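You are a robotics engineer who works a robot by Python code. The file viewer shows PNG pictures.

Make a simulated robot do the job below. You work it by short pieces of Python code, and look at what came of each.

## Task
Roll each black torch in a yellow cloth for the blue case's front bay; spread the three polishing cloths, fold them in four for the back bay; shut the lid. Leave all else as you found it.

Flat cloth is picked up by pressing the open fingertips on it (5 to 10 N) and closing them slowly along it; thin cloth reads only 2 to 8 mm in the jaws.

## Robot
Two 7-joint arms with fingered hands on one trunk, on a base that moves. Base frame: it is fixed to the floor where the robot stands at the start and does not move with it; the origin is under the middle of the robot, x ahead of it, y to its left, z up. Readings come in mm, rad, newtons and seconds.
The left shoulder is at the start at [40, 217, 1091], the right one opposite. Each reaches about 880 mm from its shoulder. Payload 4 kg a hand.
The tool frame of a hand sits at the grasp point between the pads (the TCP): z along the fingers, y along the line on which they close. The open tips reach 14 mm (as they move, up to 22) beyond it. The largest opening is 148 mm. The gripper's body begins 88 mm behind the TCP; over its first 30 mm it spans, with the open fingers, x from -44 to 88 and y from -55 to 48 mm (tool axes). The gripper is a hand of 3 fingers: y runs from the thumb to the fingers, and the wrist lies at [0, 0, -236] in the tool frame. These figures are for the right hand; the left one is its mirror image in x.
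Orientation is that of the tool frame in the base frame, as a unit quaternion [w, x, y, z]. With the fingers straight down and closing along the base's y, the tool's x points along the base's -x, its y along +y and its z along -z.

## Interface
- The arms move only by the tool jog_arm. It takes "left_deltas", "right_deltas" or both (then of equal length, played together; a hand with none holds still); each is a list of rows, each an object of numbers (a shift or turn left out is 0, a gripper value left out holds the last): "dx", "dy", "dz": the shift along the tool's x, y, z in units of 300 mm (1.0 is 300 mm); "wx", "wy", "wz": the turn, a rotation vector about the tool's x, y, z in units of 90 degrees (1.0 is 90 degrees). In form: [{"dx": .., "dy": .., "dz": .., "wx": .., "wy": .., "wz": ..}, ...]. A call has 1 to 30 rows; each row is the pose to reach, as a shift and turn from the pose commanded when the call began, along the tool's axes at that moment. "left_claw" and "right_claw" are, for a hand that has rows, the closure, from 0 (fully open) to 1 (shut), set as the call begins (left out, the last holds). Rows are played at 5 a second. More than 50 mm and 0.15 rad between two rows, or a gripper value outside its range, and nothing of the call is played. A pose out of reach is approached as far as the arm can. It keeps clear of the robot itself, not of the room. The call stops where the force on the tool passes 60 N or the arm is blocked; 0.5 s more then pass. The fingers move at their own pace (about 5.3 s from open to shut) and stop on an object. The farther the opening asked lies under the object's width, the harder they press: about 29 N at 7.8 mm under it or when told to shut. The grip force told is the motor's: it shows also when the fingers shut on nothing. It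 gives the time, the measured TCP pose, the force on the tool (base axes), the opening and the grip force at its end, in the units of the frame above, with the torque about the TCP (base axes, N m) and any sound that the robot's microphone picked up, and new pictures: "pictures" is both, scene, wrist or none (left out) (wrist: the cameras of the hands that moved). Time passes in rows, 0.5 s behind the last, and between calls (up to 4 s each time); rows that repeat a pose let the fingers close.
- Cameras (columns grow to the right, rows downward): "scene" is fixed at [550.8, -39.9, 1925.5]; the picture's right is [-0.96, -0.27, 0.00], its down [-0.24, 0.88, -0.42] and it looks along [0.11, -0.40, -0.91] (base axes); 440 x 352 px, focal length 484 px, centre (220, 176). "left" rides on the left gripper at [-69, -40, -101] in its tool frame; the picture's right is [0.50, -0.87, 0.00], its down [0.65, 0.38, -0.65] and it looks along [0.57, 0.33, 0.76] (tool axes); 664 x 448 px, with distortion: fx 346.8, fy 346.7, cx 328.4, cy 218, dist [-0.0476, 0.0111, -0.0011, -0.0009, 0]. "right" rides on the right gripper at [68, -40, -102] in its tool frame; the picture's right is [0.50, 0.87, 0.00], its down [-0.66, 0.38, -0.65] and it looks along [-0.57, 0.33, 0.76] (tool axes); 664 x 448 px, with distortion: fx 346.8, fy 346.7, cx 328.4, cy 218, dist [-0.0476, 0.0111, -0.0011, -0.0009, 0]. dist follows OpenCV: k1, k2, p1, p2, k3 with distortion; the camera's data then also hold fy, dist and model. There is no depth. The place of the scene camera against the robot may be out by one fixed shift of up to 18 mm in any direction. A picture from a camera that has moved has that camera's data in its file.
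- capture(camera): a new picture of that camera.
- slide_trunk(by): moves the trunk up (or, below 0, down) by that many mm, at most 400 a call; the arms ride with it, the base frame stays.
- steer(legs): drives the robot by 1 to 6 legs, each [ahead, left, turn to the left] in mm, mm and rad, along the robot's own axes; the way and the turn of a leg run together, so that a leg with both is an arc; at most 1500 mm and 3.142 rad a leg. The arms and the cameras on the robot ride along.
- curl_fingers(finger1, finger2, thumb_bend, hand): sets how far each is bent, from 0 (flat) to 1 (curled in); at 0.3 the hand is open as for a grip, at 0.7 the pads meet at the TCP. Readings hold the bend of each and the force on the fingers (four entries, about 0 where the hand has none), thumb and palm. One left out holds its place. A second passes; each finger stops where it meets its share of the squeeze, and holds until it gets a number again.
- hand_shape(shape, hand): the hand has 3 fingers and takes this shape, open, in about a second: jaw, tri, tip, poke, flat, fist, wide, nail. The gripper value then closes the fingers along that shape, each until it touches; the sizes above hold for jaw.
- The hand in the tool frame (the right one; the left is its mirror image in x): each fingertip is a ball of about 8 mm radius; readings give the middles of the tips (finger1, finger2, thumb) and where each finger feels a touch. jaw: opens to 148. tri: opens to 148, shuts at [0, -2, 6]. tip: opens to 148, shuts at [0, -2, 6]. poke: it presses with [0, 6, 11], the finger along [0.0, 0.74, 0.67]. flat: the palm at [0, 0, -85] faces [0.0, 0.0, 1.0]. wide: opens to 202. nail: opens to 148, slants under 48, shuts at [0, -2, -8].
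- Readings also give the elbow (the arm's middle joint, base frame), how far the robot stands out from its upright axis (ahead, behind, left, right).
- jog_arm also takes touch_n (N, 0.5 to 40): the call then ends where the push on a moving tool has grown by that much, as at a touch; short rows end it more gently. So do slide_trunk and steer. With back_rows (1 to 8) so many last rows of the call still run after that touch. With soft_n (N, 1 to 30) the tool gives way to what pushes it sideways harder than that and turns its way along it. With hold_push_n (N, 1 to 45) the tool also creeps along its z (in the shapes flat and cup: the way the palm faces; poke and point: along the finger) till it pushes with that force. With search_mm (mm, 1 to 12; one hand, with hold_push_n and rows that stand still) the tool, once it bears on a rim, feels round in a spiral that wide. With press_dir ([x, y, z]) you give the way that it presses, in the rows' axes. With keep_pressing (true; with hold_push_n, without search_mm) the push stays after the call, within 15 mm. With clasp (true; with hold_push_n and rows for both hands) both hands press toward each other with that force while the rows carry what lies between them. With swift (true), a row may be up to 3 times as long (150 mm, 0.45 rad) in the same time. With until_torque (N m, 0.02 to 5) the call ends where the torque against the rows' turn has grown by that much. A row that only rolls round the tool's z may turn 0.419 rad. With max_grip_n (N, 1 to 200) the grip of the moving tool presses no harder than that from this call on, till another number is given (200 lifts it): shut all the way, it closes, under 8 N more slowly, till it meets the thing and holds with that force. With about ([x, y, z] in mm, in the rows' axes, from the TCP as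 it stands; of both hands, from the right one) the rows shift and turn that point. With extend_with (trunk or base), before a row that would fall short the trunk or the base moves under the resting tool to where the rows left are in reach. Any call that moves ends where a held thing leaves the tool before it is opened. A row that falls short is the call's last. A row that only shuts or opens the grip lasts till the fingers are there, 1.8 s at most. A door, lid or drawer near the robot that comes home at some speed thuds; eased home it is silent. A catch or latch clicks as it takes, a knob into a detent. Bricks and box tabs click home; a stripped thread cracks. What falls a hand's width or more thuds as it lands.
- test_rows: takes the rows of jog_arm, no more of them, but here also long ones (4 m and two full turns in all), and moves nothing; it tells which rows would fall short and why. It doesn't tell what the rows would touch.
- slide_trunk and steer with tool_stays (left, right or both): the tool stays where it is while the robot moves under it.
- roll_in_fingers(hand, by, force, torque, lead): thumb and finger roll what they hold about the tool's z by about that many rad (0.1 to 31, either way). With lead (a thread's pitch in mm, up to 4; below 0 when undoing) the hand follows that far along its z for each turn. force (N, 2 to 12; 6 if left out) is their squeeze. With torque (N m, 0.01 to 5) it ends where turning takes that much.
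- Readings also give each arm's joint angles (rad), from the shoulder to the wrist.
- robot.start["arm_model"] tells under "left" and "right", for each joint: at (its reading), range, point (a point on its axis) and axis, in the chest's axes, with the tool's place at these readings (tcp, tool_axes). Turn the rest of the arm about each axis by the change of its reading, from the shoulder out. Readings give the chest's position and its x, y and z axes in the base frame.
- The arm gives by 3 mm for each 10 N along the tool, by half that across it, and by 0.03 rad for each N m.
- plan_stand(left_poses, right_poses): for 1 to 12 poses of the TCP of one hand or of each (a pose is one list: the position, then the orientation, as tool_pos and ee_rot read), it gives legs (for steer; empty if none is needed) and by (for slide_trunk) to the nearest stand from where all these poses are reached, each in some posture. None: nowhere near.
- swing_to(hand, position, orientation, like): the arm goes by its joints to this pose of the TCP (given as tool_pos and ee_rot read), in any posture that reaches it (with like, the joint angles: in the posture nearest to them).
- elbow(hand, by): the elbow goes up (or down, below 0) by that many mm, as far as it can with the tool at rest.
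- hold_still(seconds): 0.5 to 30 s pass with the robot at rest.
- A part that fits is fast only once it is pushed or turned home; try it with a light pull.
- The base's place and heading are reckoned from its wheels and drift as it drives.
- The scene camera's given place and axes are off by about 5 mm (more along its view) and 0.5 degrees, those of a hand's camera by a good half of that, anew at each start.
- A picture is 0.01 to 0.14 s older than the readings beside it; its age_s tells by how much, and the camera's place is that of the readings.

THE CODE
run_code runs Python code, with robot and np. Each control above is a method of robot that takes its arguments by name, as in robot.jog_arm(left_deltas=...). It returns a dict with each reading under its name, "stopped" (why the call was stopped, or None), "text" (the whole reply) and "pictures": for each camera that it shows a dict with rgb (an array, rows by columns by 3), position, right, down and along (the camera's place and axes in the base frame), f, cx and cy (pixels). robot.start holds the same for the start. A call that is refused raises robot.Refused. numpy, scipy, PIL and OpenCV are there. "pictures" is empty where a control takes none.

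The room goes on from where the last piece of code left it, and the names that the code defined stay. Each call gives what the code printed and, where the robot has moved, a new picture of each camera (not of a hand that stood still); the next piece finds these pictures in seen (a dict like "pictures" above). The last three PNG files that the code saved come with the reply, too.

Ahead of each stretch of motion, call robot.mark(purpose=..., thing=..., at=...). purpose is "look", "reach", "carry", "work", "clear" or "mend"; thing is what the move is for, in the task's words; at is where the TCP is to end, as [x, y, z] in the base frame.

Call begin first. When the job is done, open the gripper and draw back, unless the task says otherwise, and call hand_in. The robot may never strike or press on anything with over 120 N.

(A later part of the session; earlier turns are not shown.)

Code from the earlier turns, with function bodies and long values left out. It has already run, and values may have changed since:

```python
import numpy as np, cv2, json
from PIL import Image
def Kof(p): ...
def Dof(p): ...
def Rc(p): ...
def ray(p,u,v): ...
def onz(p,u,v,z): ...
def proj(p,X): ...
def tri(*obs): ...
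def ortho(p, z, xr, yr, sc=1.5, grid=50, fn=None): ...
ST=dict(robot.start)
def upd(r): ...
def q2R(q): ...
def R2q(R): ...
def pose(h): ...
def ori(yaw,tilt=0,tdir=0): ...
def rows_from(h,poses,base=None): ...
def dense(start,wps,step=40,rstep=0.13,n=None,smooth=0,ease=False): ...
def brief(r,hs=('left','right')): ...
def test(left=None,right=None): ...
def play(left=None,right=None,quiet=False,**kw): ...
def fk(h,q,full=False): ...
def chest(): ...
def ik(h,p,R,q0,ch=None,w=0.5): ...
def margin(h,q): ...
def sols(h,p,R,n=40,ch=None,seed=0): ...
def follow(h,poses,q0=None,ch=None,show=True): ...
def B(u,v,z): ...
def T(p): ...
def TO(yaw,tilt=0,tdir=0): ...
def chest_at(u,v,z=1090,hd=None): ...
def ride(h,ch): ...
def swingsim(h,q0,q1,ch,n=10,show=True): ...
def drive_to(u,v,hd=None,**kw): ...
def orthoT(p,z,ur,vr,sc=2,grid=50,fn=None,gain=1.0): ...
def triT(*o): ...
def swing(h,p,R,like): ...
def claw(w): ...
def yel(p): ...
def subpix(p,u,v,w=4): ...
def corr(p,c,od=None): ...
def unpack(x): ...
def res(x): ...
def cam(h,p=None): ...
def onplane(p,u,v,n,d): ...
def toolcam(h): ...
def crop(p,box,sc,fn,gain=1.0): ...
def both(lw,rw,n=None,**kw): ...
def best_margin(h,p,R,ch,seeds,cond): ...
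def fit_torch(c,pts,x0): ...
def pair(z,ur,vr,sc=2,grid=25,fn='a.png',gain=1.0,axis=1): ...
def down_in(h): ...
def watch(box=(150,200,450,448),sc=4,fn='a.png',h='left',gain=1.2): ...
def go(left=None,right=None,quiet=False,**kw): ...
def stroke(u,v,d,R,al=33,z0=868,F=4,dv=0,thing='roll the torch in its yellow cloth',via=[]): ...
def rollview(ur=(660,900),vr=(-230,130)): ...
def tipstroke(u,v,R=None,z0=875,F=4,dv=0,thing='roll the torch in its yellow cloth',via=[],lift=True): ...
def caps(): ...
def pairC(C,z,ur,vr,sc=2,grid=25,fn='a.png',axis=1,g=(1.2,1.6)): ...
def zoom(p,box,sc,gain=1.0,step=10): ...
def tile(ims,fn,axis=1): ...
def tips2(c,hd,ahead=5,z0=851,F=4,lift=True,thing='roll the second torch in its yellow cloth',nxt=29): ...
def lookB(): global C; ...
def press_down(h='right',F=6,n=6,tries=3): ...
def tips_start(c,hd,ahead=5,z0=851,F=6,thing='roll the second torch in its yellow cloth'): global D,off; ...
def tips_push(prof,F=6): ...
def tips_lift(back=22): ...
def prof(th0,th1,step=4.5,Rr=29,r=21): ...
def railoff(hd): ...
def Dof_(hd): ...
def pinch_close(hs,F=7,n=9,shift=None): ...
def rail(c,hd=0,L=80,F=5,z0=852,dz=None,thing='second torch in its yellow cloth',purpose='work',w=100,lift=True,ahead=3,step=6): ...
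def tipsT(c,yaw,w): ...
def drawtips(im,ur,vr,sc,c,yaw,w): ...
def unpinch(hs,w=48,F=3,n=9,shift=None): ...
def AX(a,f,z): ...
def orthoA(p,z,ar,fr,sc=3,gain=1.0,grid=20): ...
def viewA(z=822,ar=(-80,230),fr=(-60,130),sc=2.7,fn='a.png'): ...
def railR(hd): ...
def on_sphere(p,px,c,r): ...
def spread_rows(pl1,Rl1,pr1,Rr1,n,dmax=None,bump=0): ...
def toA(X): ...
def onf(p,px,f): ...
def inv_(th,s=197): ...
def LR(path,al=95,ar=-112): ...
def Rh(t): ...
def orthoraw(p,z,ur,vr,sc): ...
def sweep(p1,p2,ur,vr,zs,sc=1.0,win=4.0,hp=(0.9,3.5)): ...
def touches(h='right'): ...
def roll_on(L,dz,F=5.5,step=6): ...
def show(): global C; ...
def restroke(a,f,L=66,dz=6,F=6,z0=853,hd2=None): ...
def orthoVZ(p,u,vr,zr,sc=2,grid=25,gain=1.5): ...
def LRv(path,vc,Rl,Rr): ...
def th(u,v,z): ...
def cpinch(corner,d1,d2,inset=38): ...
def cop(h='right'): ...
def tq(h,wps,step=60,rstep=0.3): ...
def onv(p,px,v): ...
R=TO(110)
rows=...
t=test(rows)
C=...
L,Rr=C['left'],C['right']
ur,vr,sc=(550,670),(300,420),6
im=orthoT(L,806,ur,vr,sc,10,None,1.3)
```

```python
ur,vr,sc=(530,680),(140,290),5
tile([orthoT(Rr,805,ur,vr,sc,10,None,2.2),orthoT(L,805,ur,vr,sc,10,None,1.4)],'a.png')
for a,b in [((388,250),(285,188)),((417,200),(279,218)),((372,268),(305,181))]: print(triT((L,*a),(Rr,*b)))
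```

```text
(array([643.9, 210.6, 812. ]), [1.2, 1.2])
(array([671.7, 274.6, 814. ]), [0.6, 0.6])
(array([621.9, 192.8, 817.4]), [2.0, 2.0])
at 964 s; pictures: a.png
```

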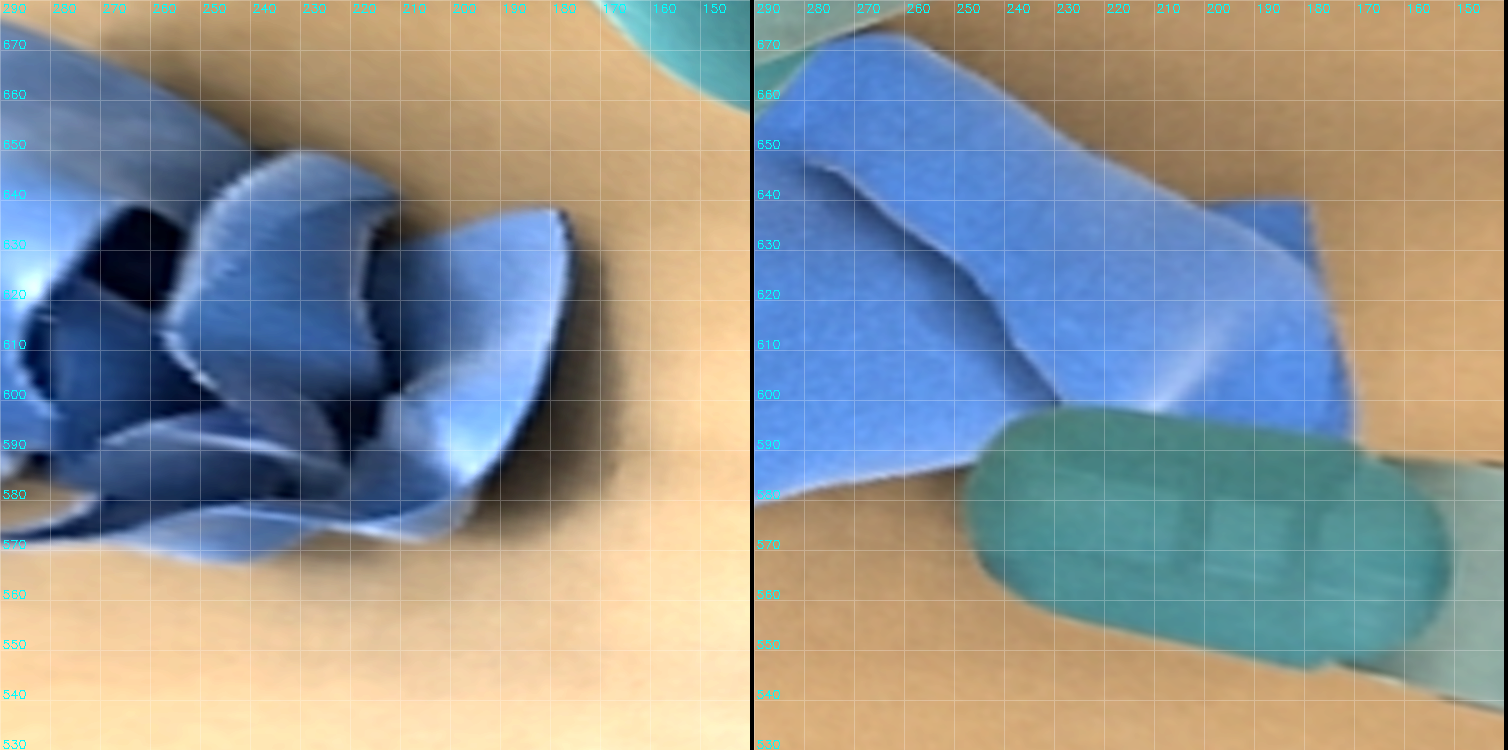

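```python
robot.mark(purpose='reach',thing='blue polishing cloth',at=B(597,364,817).tolist())
R=TO(67)
rows=dense(pose('left'),[(B(598,384,880),R),(B(597,380,832),R),(B(597,374,821),R),(B(597,364,819),R)],step=20,smooth=0,ease=True)
t=test(rows)
if 'every row' in t['text']:
    r=go(rows,left_claw=claw(22))
    C=caps()
    tile([zoom(C['left'],(160,40,500,300),2.2,1.4,20),np.rot90(zoom(C['right'],(280,180,400,290),5,2.2,20),2)],'a.png')
```

```text
every row is in reach
left fingertips at the last pose, as now bent (base frame): [[559.0, 442.0, 813.0], [542.0, 393.0, 812.0], [593.0, 404.0, 813.0]]
t 966.2 stopped None
left pos [564.9 412.6 818.4] z [0.0, 0.01, -1.0] y [-0.95, 0.31, -0.0] F [-0.1, 0.2, 0.1] w 22.1 gf 0.1 ff [0.0, 0.0, 0.0, 0.1, 0.0, 0.1] q [1.471, 0.447, -1.888, 1.651, -2.122, 1.449, 0.424] elb [426.0, 637.0, 1156.0]
  > left joints allow a turn about the tool's z of: [3.491, -3.142]
at 966 s; pictures: scene, left, a.png
```

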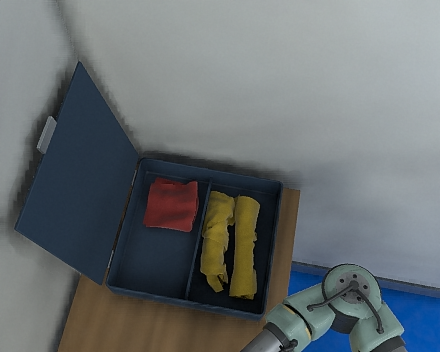

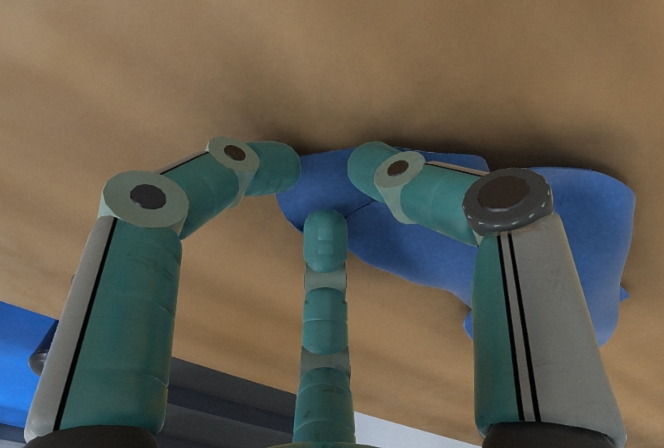

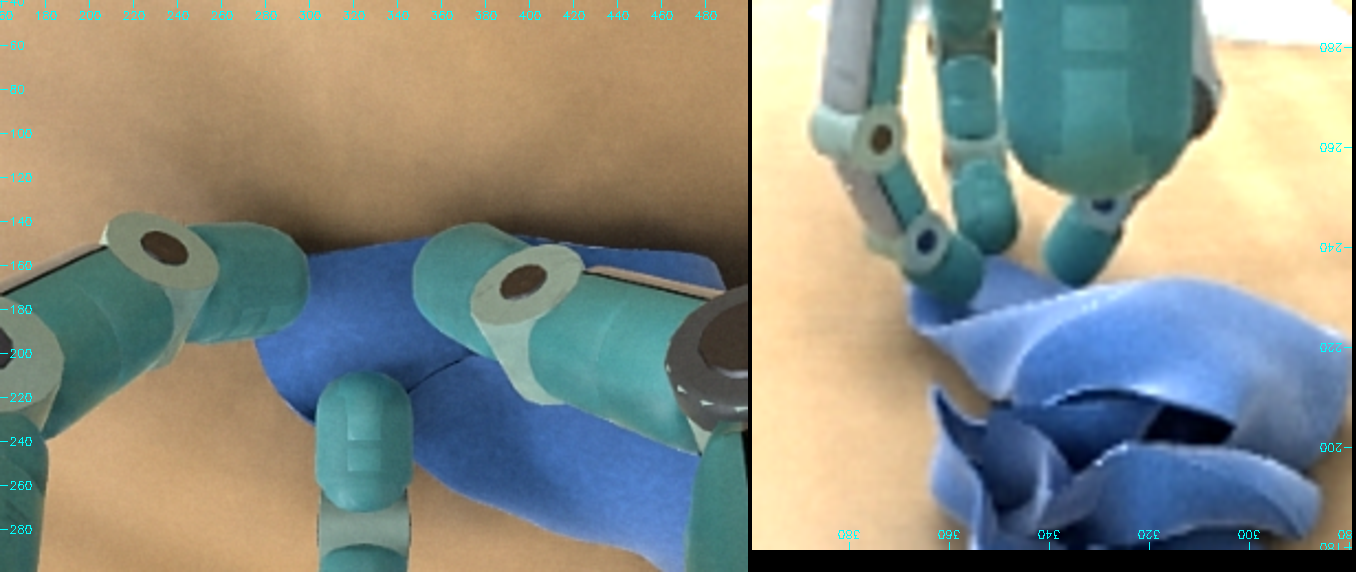

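```python
ur,vr,sc=(555,645),(320,410),7
ims=[]
p,R=pose('left')
tips=[T(p+R.apply(t)) for t in ST['left_fingertips']];print(np.round(tips,1))
for h,z in(('left',802),('left',808)):
    im=orthoT(C[h],z,ur,vr,sc,10,None,1.6)
    for t in tips: cv2.circle(im,(int((vr[1]-t[1])*sc),int((ur[1]-t[0])*sc)),int(2*sc),(255,0,0),1)
    ims.append(im)
tile(ims,'a.png')
```

```text
[[595.6 381.7 812.3]
 [582.8 350.9 812.2]
 [615.3 356.2 811.7]]
at 966 s; pictures: a.png
```

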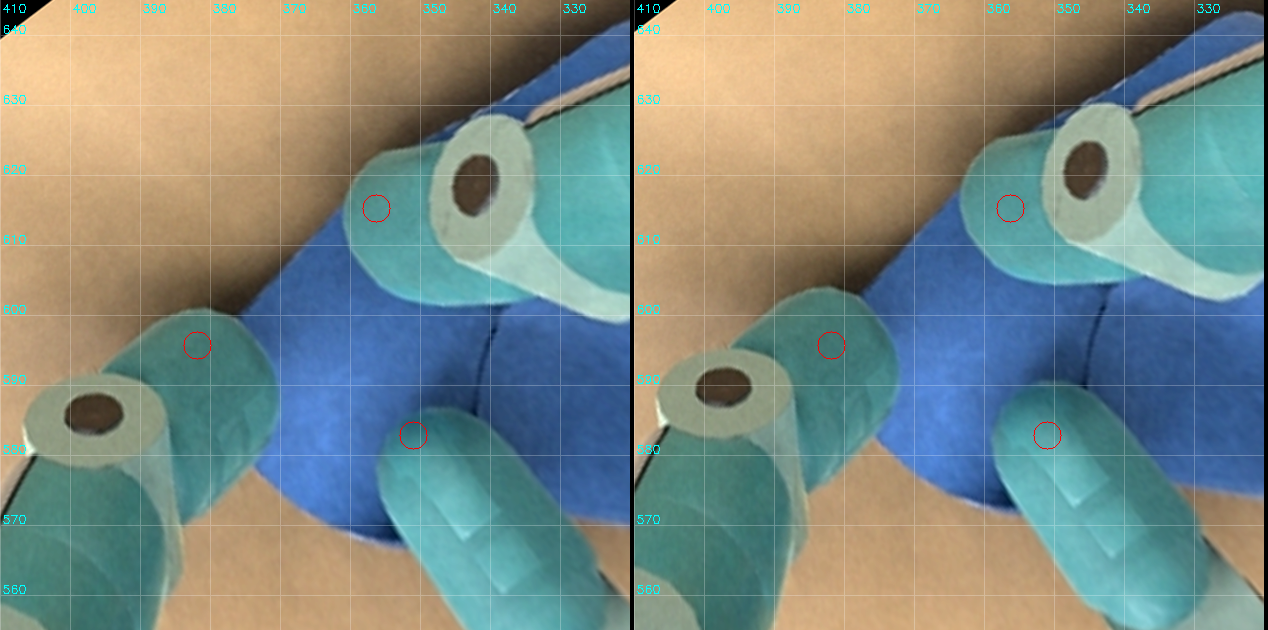

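```python
R=TO(67)
go([(B(595.5,363.5,817),R)],quiet=True)
robot.mark(purpose='work',thing='blue polishing cloth',at=B(595.5,363.5,816).tolist())
pinch_close(['left'],F=7,n=7)
C=caps()
tile([zoom(C['left'],(160,40,500,300),2.2,1.4,20),np.rot90(zoom(C['right'],(280,180,400,290),5,2.2,20),2)],'a.png')
```

```text
pressed [([595.9041254795425, 363.4225821773623, 815.2], [-0.7, 1.1, 8.7])]
shut [([595.6221875596551, 363.64732872200653, 816.1], [-1.9, 1.1, 6.8], 0.0, 28.7)]
at 971 s; pictures: scene, left, a.png
```

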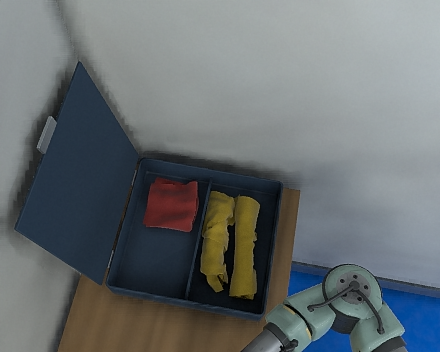

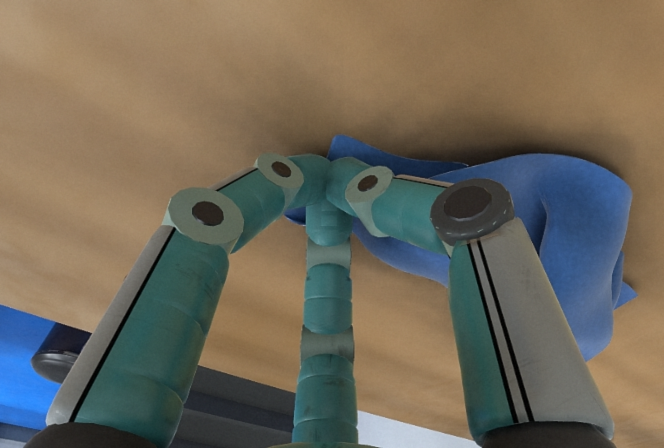

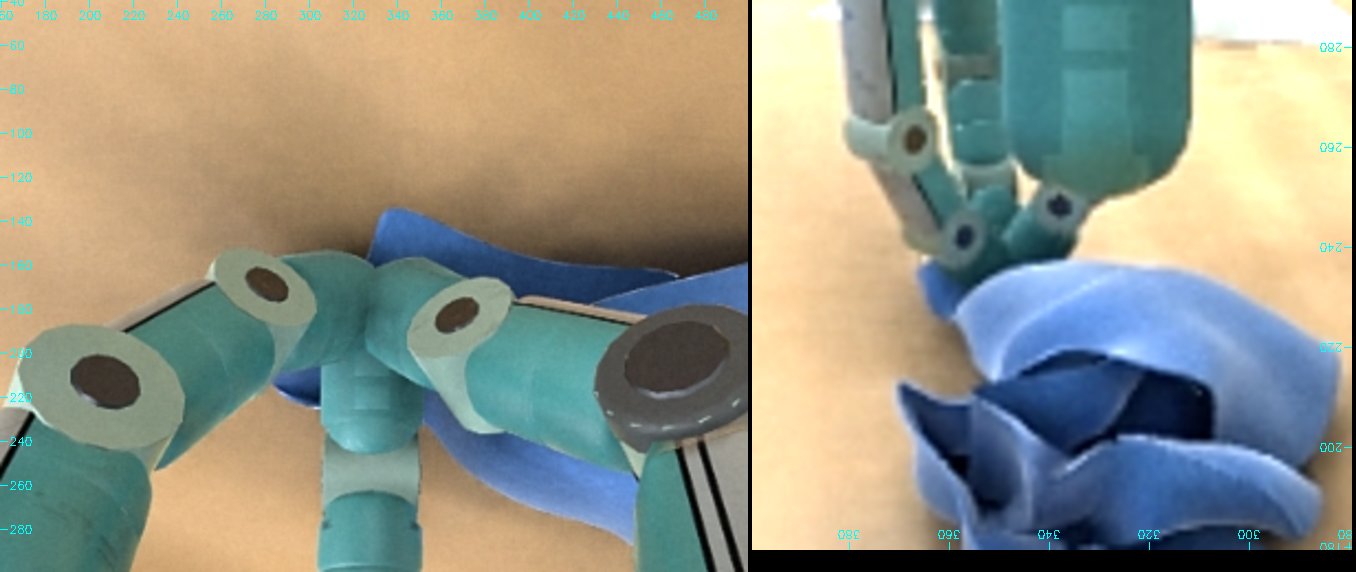

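```python
robot.mark(purpose='work',thing='blue polishing cloth',at=B(600,320,1130).tolist())
R=TO(67)
r=go(dense(pose('left'),[(B(596,360,835),R),(B(597,350,880),R)],step=14),quiet=True)
C=caps()
tile([zoom(C['left'],(160,0,500,300),2.2,1.4,20),np.rot90(zoom(C['right'],(260,150,420,320),4,2.2,20),2)],'a.png')
```

```text
at 972 s; pictures: scene, left, a.png
```

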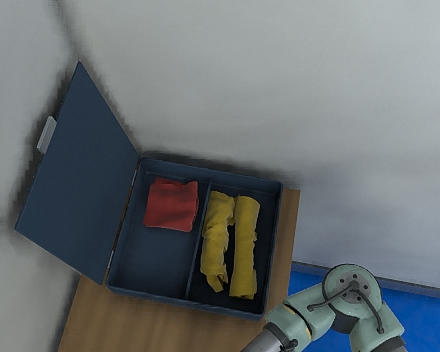

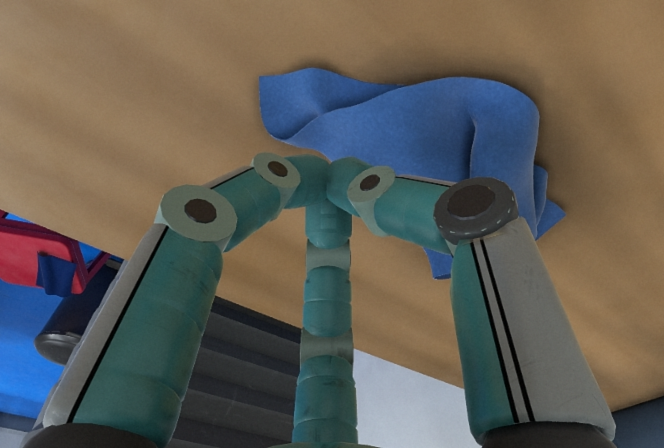

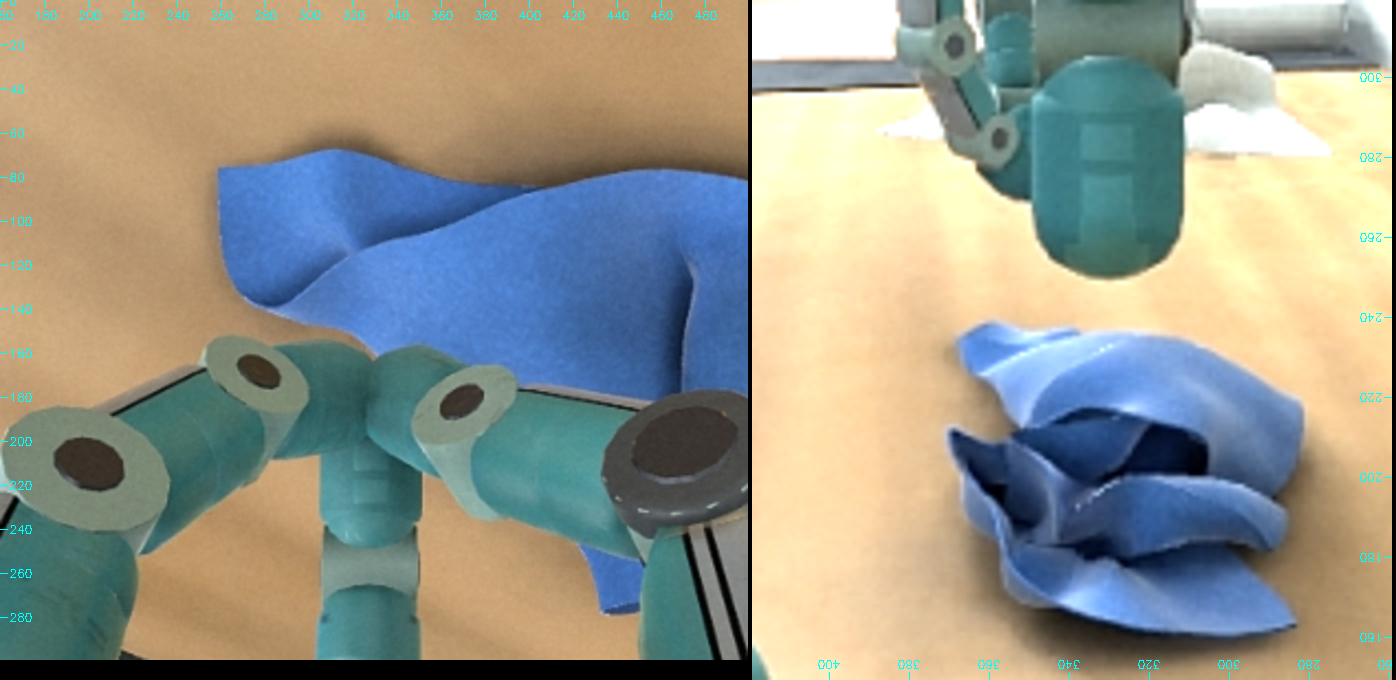

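```python
ur,vr,sc=(555,675),(290,410),7
im=orthoT(C['left'],803,ur,vr,sc,10,None,1.6)
im2=orthoT(C['left'],812,ur,vr,sc,10,None,1.6)
tile([im,im2],'a.png')
print(T(C['left']['position']))
```

```text
[659.8 396.5 976.3]
at 972 s; pictures: a.png
```

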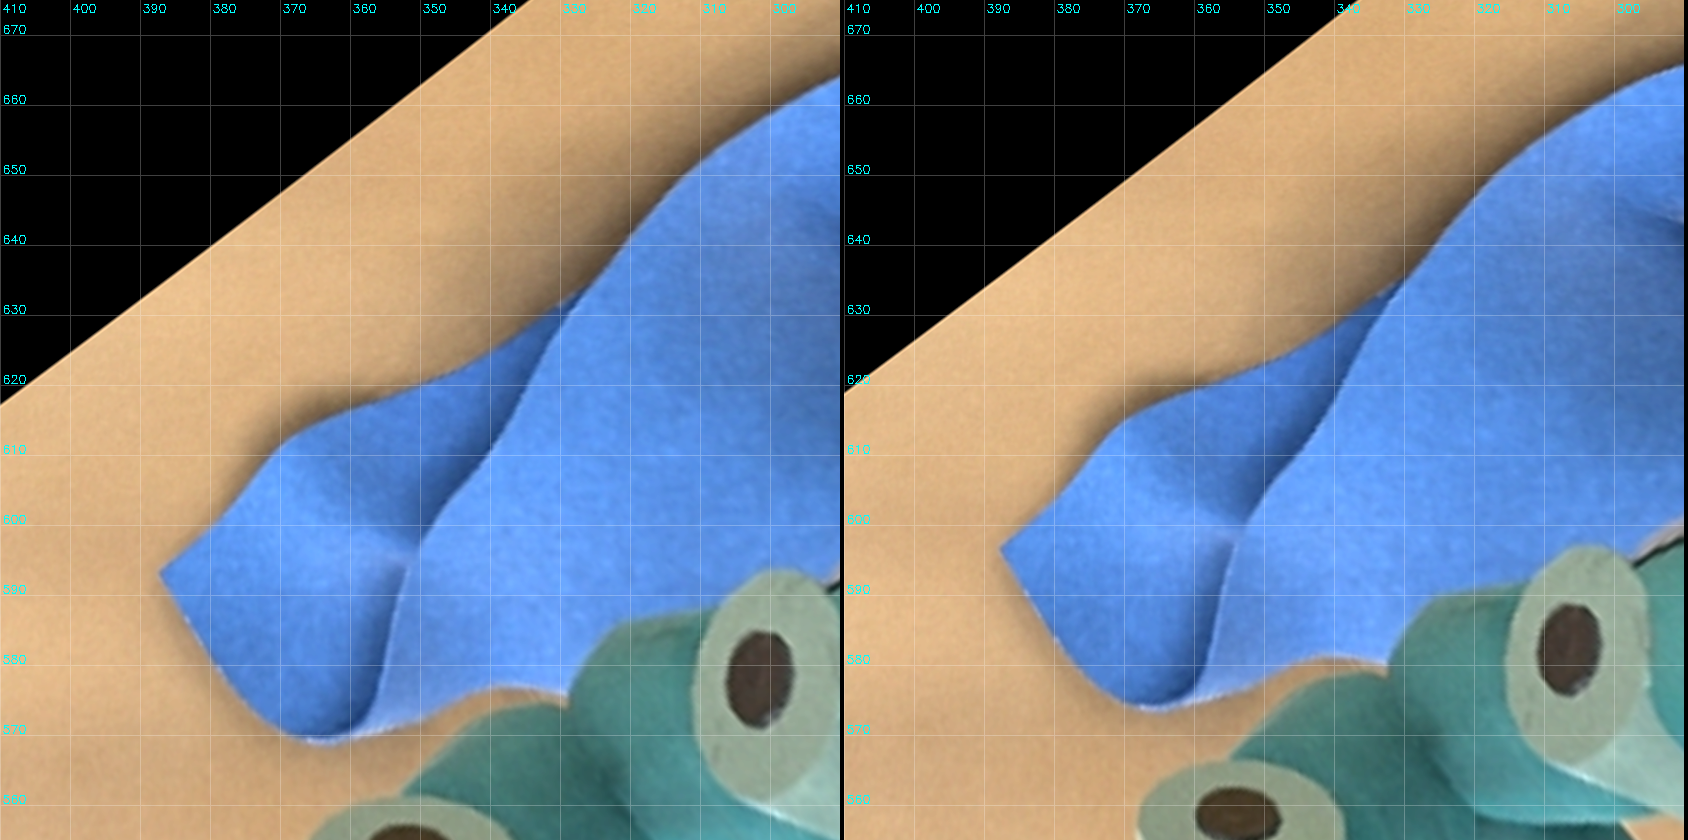

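```python
robot.mark(purpose='mend',thing='blue polishing cloth',at=B(616,365,817).tolist())
R=TO(3)
rows=dense(pose('left'),[(B(620,368,868),TO(30)),(B(631,378,840),R),(B(627,375,822),R),(B(615.5,365,818.5),R)],step=16,smooth=0,ease=True)
t=test(rows)
if 'every row' in t['text']:
    r=go(rows,left_claw=claw(44))
    C=caps()
    ur,vr,sc=(555,675),(290,410),6
    p,R=pose('left');tips=[T(p+R.apply(t)) for t in ST['left_fingertips']];print(np.round(tips,1))
    im=orthoT(C['left'],803,ur,vr,sc,10,None,1.8)
    for t in tips: cv2.circle(im,(int((vr[1]-t[1])*sc),int((ur[1]-t[0])*sc)),int(2*sc),(255,0,0),1)
    tile([im,zoom(C['left'],(180,60,500,320),2.4,1.6,20)],'a.png')
```

```text
every row is in reach
left fingertips at the last pose, as now bent (base frame): [[589.0, 418.0, 812.0], [577.0, 417.0, 812.0], [584.0, 408.0, 814.0]]
t 975.4 stopped None
left pos [582.3 416.7 818.2] z [0.0, 0.0, -1.0] y [-0.13, 0.99, 0.0] F [-0.1, 0.7, -0.3] w 45.2 gf 0.1 ff [0.0, 0.0, 0.0, 0.0, 0.0, 0.0] q [1.541, 0.407, -2.002, 1.576, -1.986, 1.33, -0.716] elb [434.0, 625.0, 1177.0]
  > left joints allow a turn about the tool's z of: [2.269, -4.189]
[[641.2 381.9 811.9]
 [588.6 380.2 812. ]
 [617.6 335.1 812.9]]
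at 975 s; pictures: scene, left, a.png
```

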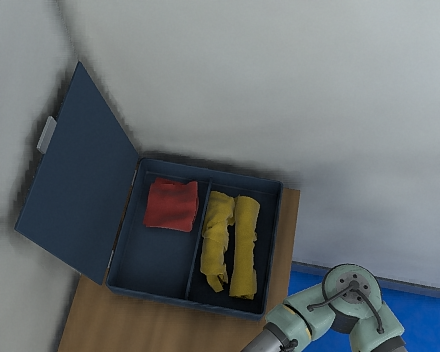

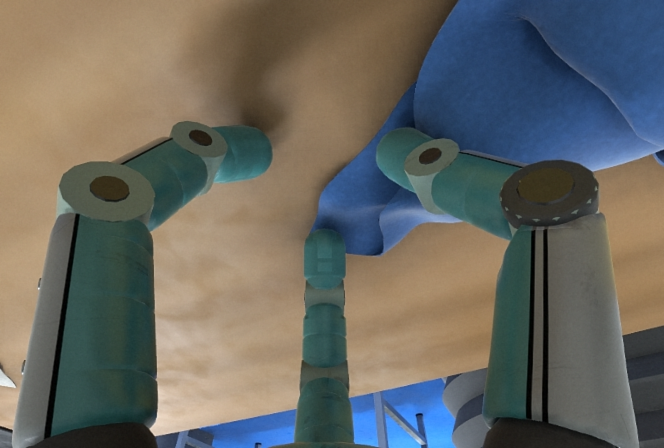

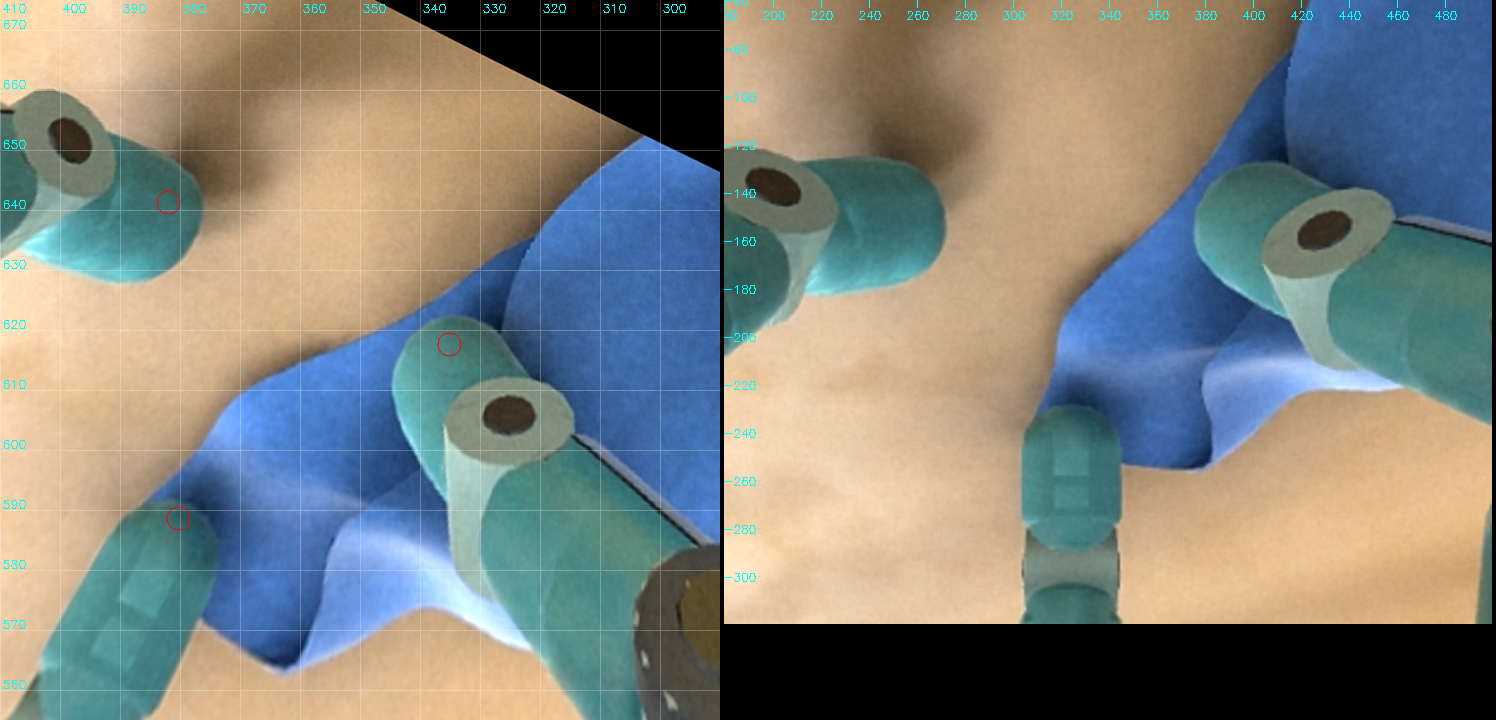

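```python
robot.mark(purpose='work',thing='blue polishing cloth',at=B(612,345,880).tolist())
pinch_close(['left'],F=8,n=9)
C=caps();a=zoom(C['left'],(200,80,460,300),2.4,1.6,20)
R=TO(3)
r=go(dense(pose('left'),[(B(615,362,835),R),(B(612,350,875),R)],step=14),quiet=True)
C=caps()
tile([a,zoom(C['left'],(160,0,500,300),1.8,1.4,20)],'a.png')
```

```text
pressed [([615.7876918693935, 364.7393158711644, 815.5], [-2.0, 1.4, 8.6])]
shut [([616.4427171749215, 364.1816942708675, 815.6], [-0.9, -1.6, 9.0], 0.0, 28.7)]
at 983 s; pictures: scene, left, a.png
```

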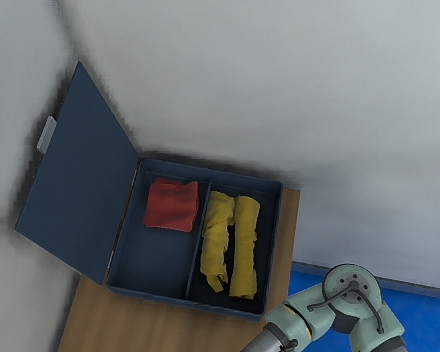

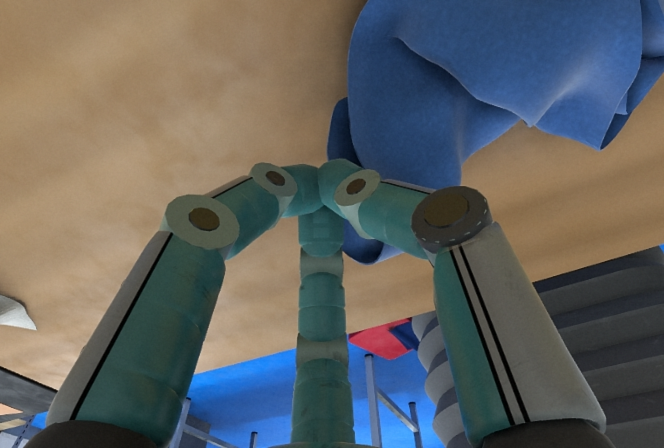

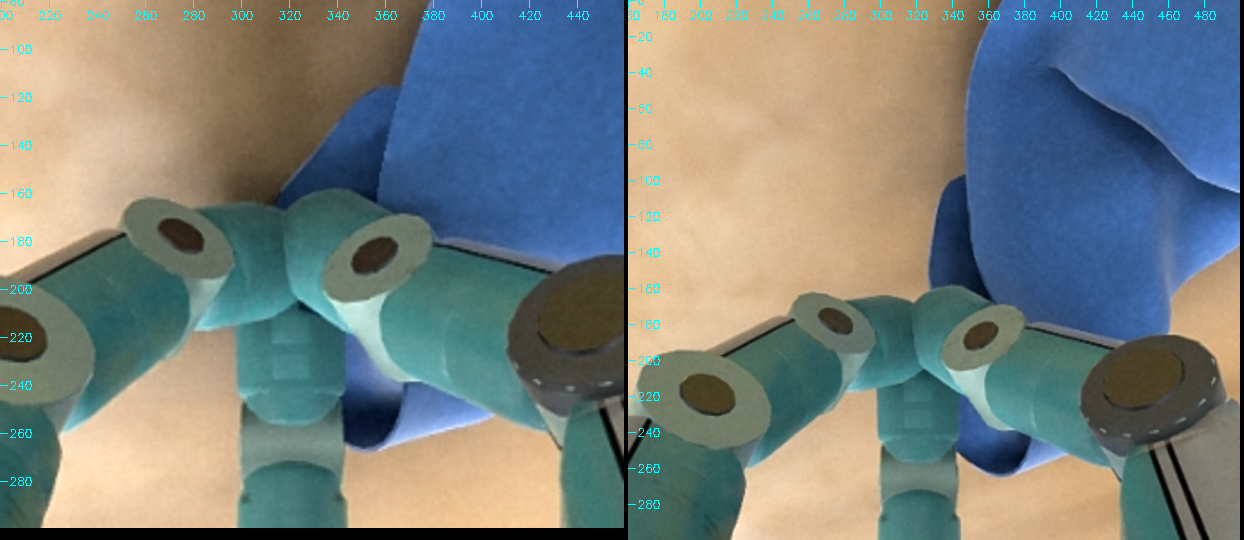

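```python
ur,vr,sc=(540,690),(270,420),5
tile([orthoT(C['left'],803,ur,vr,sc,10,None,1.8),np.rot90(zoom(C['right'],(270,150,400,270),6,2.0,20),2)],'a.png')
print(ST['left_fingertips'],ST['left_finger forces'])
```

```text
[[-2.0, 6.1, 6.1], [7.9, 5.7, 6.5], [-0.1, -5.1, 6.2]] [0.1, 0.1, 0.0, 0.0, 0.0, 0.1]
at 983 s; pictures: a.png
```

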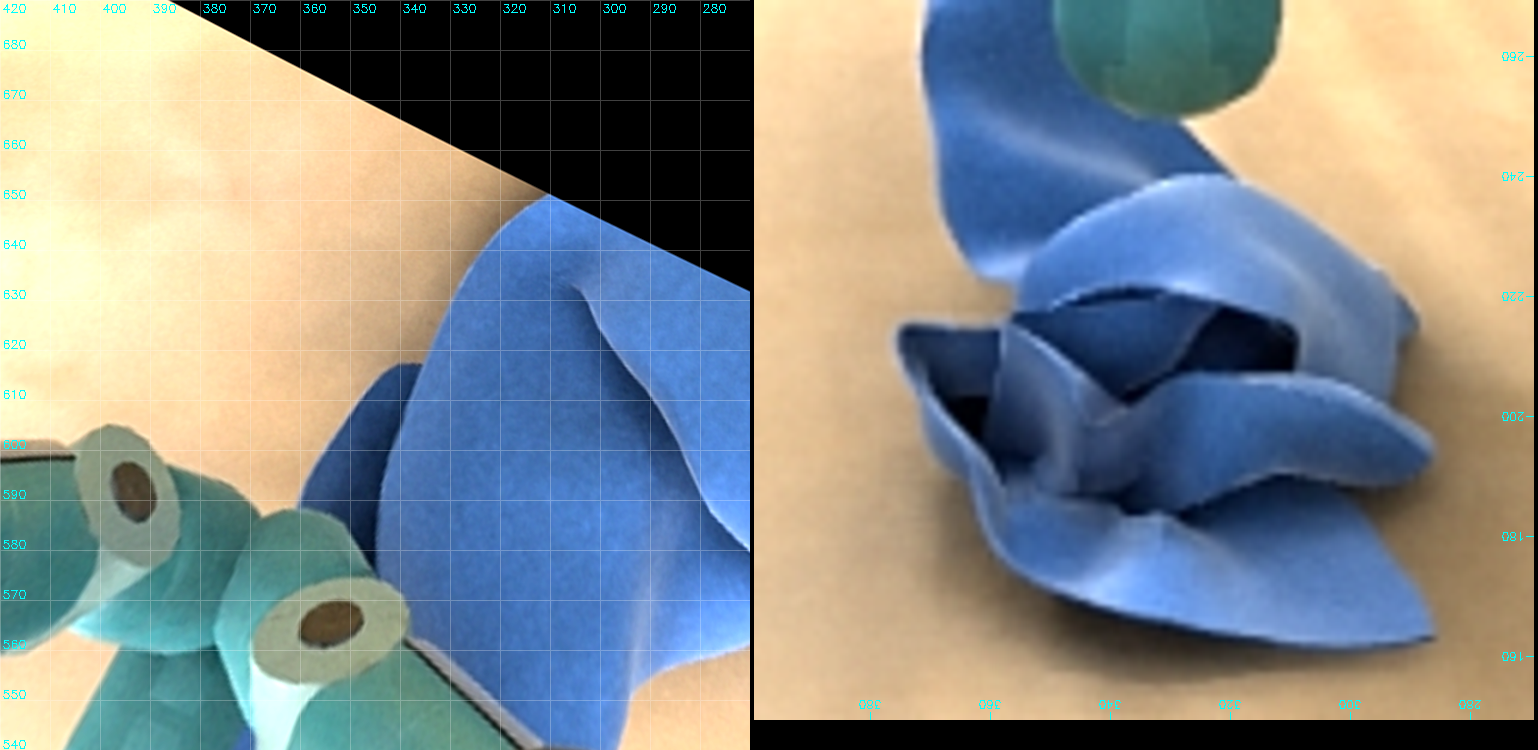

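```python
robot.mark(purpose='work',thing='blue polishing cloth',at=B(610,300,1150).tolist())
R=TO(3)
rows=dense(pose('left'),[(B(610,320,980),R),(B(610,300,1150),R)],step=32,smooth=1,ease=True)
t=test(rows)
if 'every row' in t['text']:
    r=go(rows)
    C=caps()
    tile([np.clip(C['left']['rgb']*1.4,0,255).astype(np.uint8),np.rot90(zoom(C['right'],(200,200,460,448),2.4,2.2,20),2)],'a.png')
```

```text
every row is in reach
left fingertips at the last pose, as now bent (base frame): [[583.0, 356.0, 1144.0], [573.0, 356.0, 1144.0], [582.0, 346.0, 1144.0]]
t 985.7 stopped None
left pos [ 581.4  350.3 1150. ] z [-0.0, 0.0, -1.0] y [-0.13, 0.99, 0.0] F [-0.9, 0.1, -0.7] w 0.0 gf 29.0 ff [0.1, 0.1, 0.1, 0.0, 0.0, 0.1] q [2.122, 0.267, -1.84, 1.438, -1.632, 1.876, -1.037] elb [404.0, 571.0, 1381.0]
  > left joints allow a turn about the tool's z of: [1.92, -4.014]
at 986 s; pictures: scene, left, a.png
```

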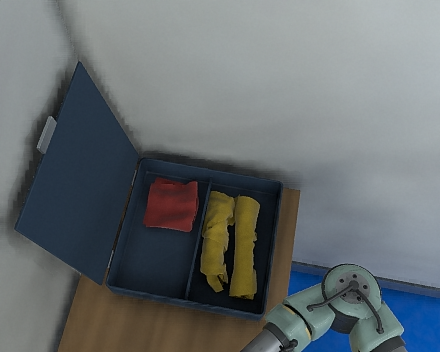

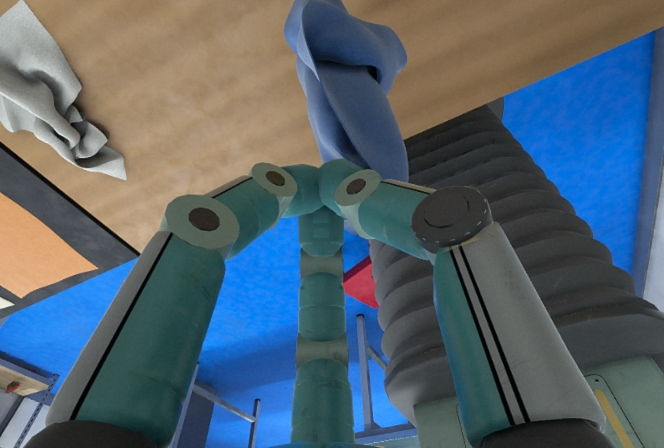

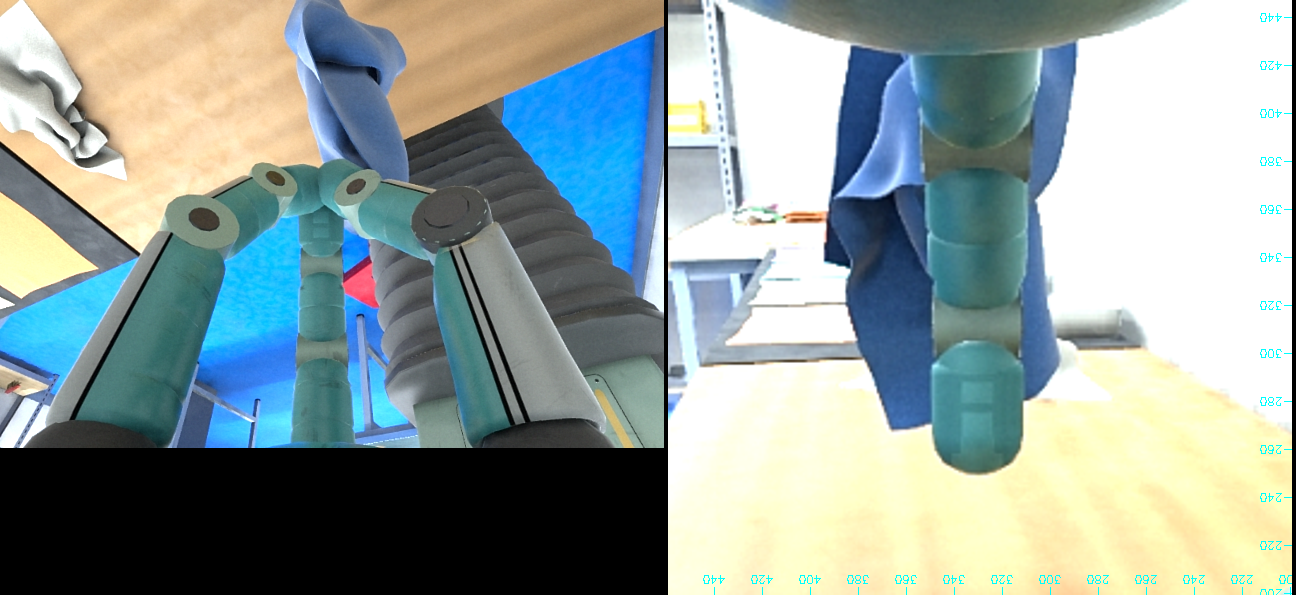

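```python
robot.mark(purpose='work',thing='blue polishing cloth',at=B(680,320,1125).tolist())
l,rr=both([(B(680,320,1125),TO(3))],[(B(560,60,925),TO(55,38,85))],step=25,ease=True)
t=test(l,rr)
if 'every row' in t['text']:
    r=go(l,rr)
    C=caps()
    tile([zoom(C['left'],(250,0,450,240),3,1.5,20),np.rot90(zoom(C['right'],(150,130,380,448),2.6,2.4,20),2)],'a.png')
```

```text
every row is in reach
left fingertips at the last pose, as now bent (base frame): [[652.0, 383.0, 1119.0], [642.0, 382.0, 1119.0], [651.0, 372.0, 1119.0]]
right fingertips at the last pose, as now bent (base frame): [[516.0, 95.0, 907.0], [553.0, 146.0, 947.0], [590.0, 95.0, 907.0]]
t 987.3 stopped None
left pos [ 650.8  377.7 1125.2] z [0.01, -0.0, -1.0] y [-0.14, 0.99, -0.0] F [-0.6, 0.4, 0.6] w 0.0 gf 28.9 ff [0.1, 0.0, 0.1, 0.0, 0.0, 0.1] q [2.04, 0.209, -1.92, 1.148, -1.66, 1.871, -1.262] elb [423.0, 552.0, 1354.0]
right pos [553.3 107.6 925.3] z [0.0, 0.62, -0.79] y [-0.86, 0.4, 0.31] F [0.8, 1.1, -0.2] w 69.2 gf 0.1 ff [0.0, 0.0, 0.0, 0.0, 0.0, 0.1] q [1.018, 1.026, -1.098, 1.922, 2.107, -1.337, -1.41] elb [354.0, -237.0, 1099.0]
  > left joints allow a turn about the tool's z of: [1.571, -4.363]
  > right joints allow a turn about the tool's z of: [5.236, -1.745]
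at 987 s; pictures: scene, right, left, a.png
```

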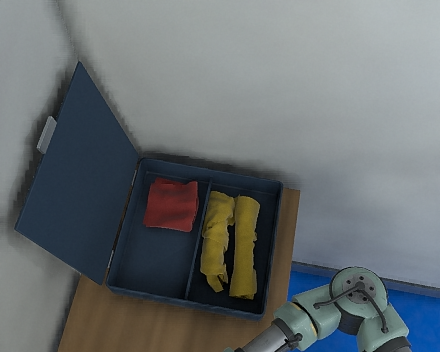

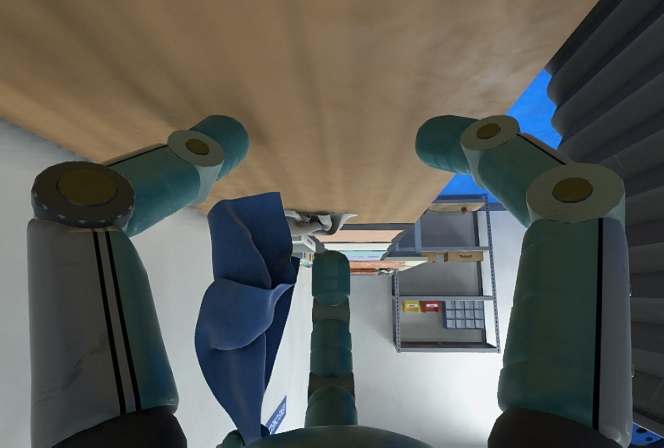

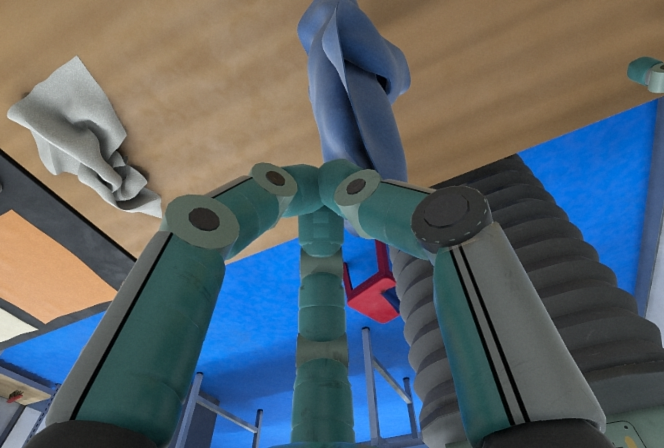

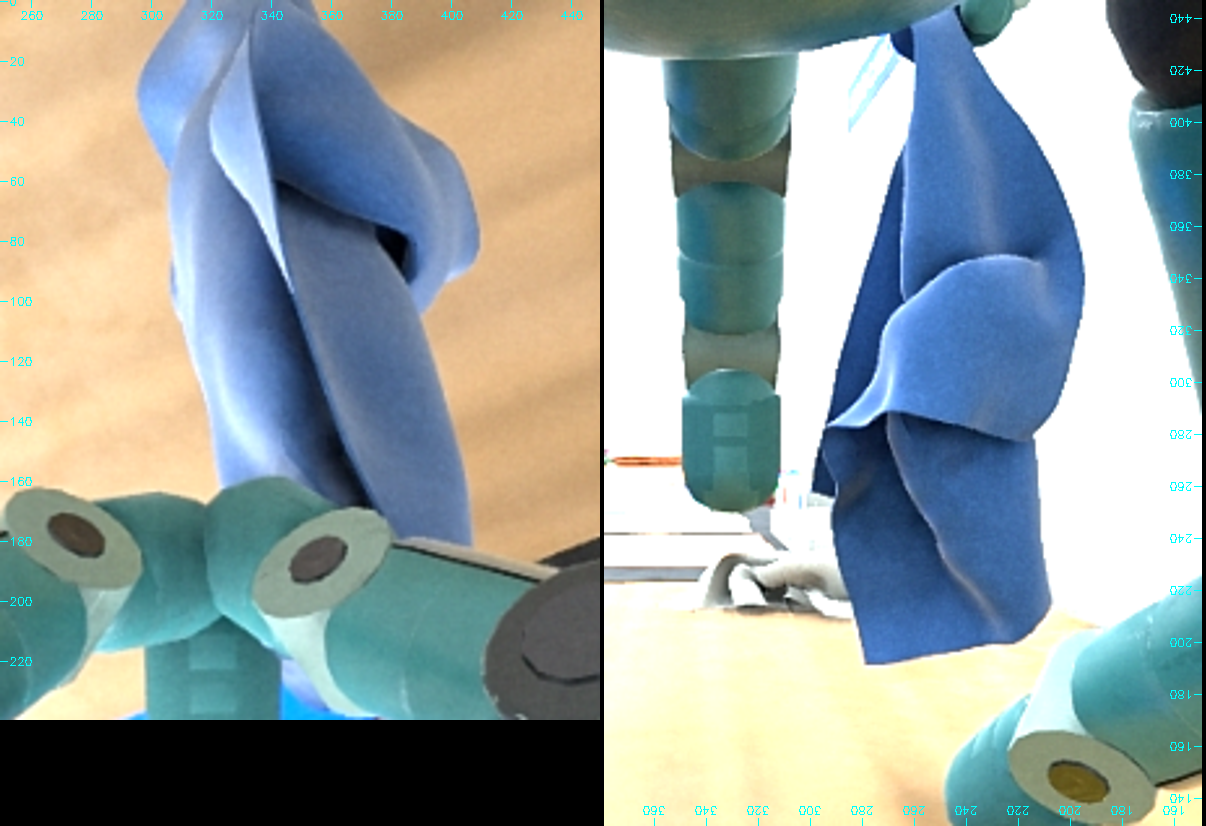

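```python
Rr=C['right'];print(T(Rr['position']))
for p in [(279,192),(299,257),(293,283),(270,289),(215,278),(208,215),(262,332),(225,349),(195,335),(250,440)]:
    print(p,[onv(Rr,p,v) for v in (290,320,350)])
Image.fromarray(np.rot90(zoom(Rr,(185,180,315,380),5,2.8,20),2)).save('a.png')
```

```text
[549.8 -66.2 957.1]
(279, 192) [[633.7, 290.0, 856.2], [640.8, 320.0, 847.7], [647.8, 350.0, 839.2]]
(299, 257) [[610.5, 290.0, 926.4], [615.6, 320.0, 923.9], [620.8, 350.0, 921.3]]
(293, 283) [[616.3, 290.0, 953.0], [621.9, 320.0, 952.7], [627.5, 350.0, 952.4]]
(270, 289) [[640.1, 290.0, 959.2], [647.7, 320.0, 959.4], [655.3, 350.0, 959.6]]
(215, 278) [[699.4, 290.0, 948.3], [712.0, 320.0, 947.5], [724.6, 350.0, 946.8]]
(208, 215) [[711.8, 290.0, 880.4], [725.5, 320.0, 874.0], [739.1, 350.0, 867.5]]
(262, 332) [[646.9, 290.0, 1002.0], [655.1, 320.0, 1005.8], [663.3, 350.0, 1009.6]]
(225, 349) [[684.7, 290.0, 1019.4], [696.0, 320.0, 1024.6], [707.4, 350.0, 1029.9]]
(195, 335) [[717.3, 290.0, 1006.4], [731.4, 320.0, 1010.6], [745.5, 350.0, 1014.8]]
(250, 440) [[655.5, 290.0, 1103.6], [664.4, 320.0, 1116.0], [673.3, 350.0, 1128.3]]
at 987 s; pictures: a.png
```

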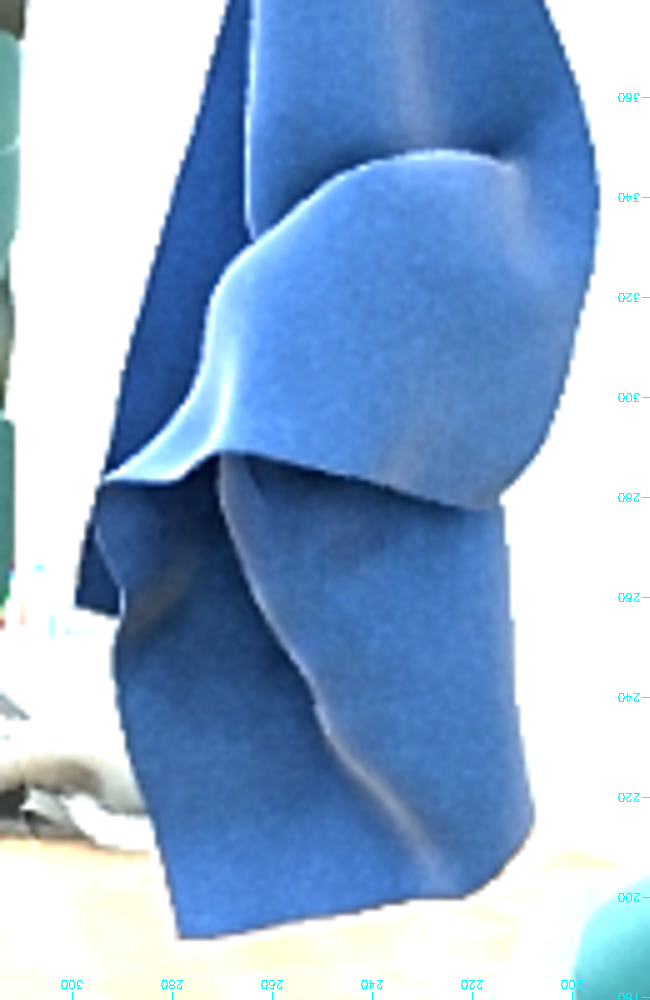

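```python
robot.mark(purpose='reach',thing='blue polishing cloth',at=B(545,215,965).tolist())
l,rr=both([(B(700,230,1135),TO(3))],[(B(535,130,945),TO(30,50,45)),(B(545,215,965),TO(8,65,8))],step=25,smooth=1,ease=True)
t=test(l,rr)
if 'every row' in t['text']:
    r=go(l,rr,right_claw=claw(50))
    Cp=C;C=caps()
    tile([zoom(C['left'],(250,0,450,240),2,1.5,20),np.clip(C['right']['rgb']*2.0,0,255).astype(np.uint8)],'a.png')
```

```text
right hand would fall short: row 7, 8, 9, 10, 11 (row 7: joint 4 at its end (1 is at the shoulder); short by 14.0 mm and 0.105 rad; another posture of the arm reaches the last pose; with extend_with the robot looks for a place from which the rows are in reach)
left fingertips at the last pose, as now bent (base frame): [[679.0, 293.0, 1129.0], [669.0, 293.0, 1129.0], [678.0, 283.0, 1129.0]]
right fingertips at the last pose, as now bent (base frame): [[510.0, 279.0, 929.0], [540.0, 287.0, 996.0], [539.0, 220.0, 962.0]]
at 987 s; pictures: scene
```

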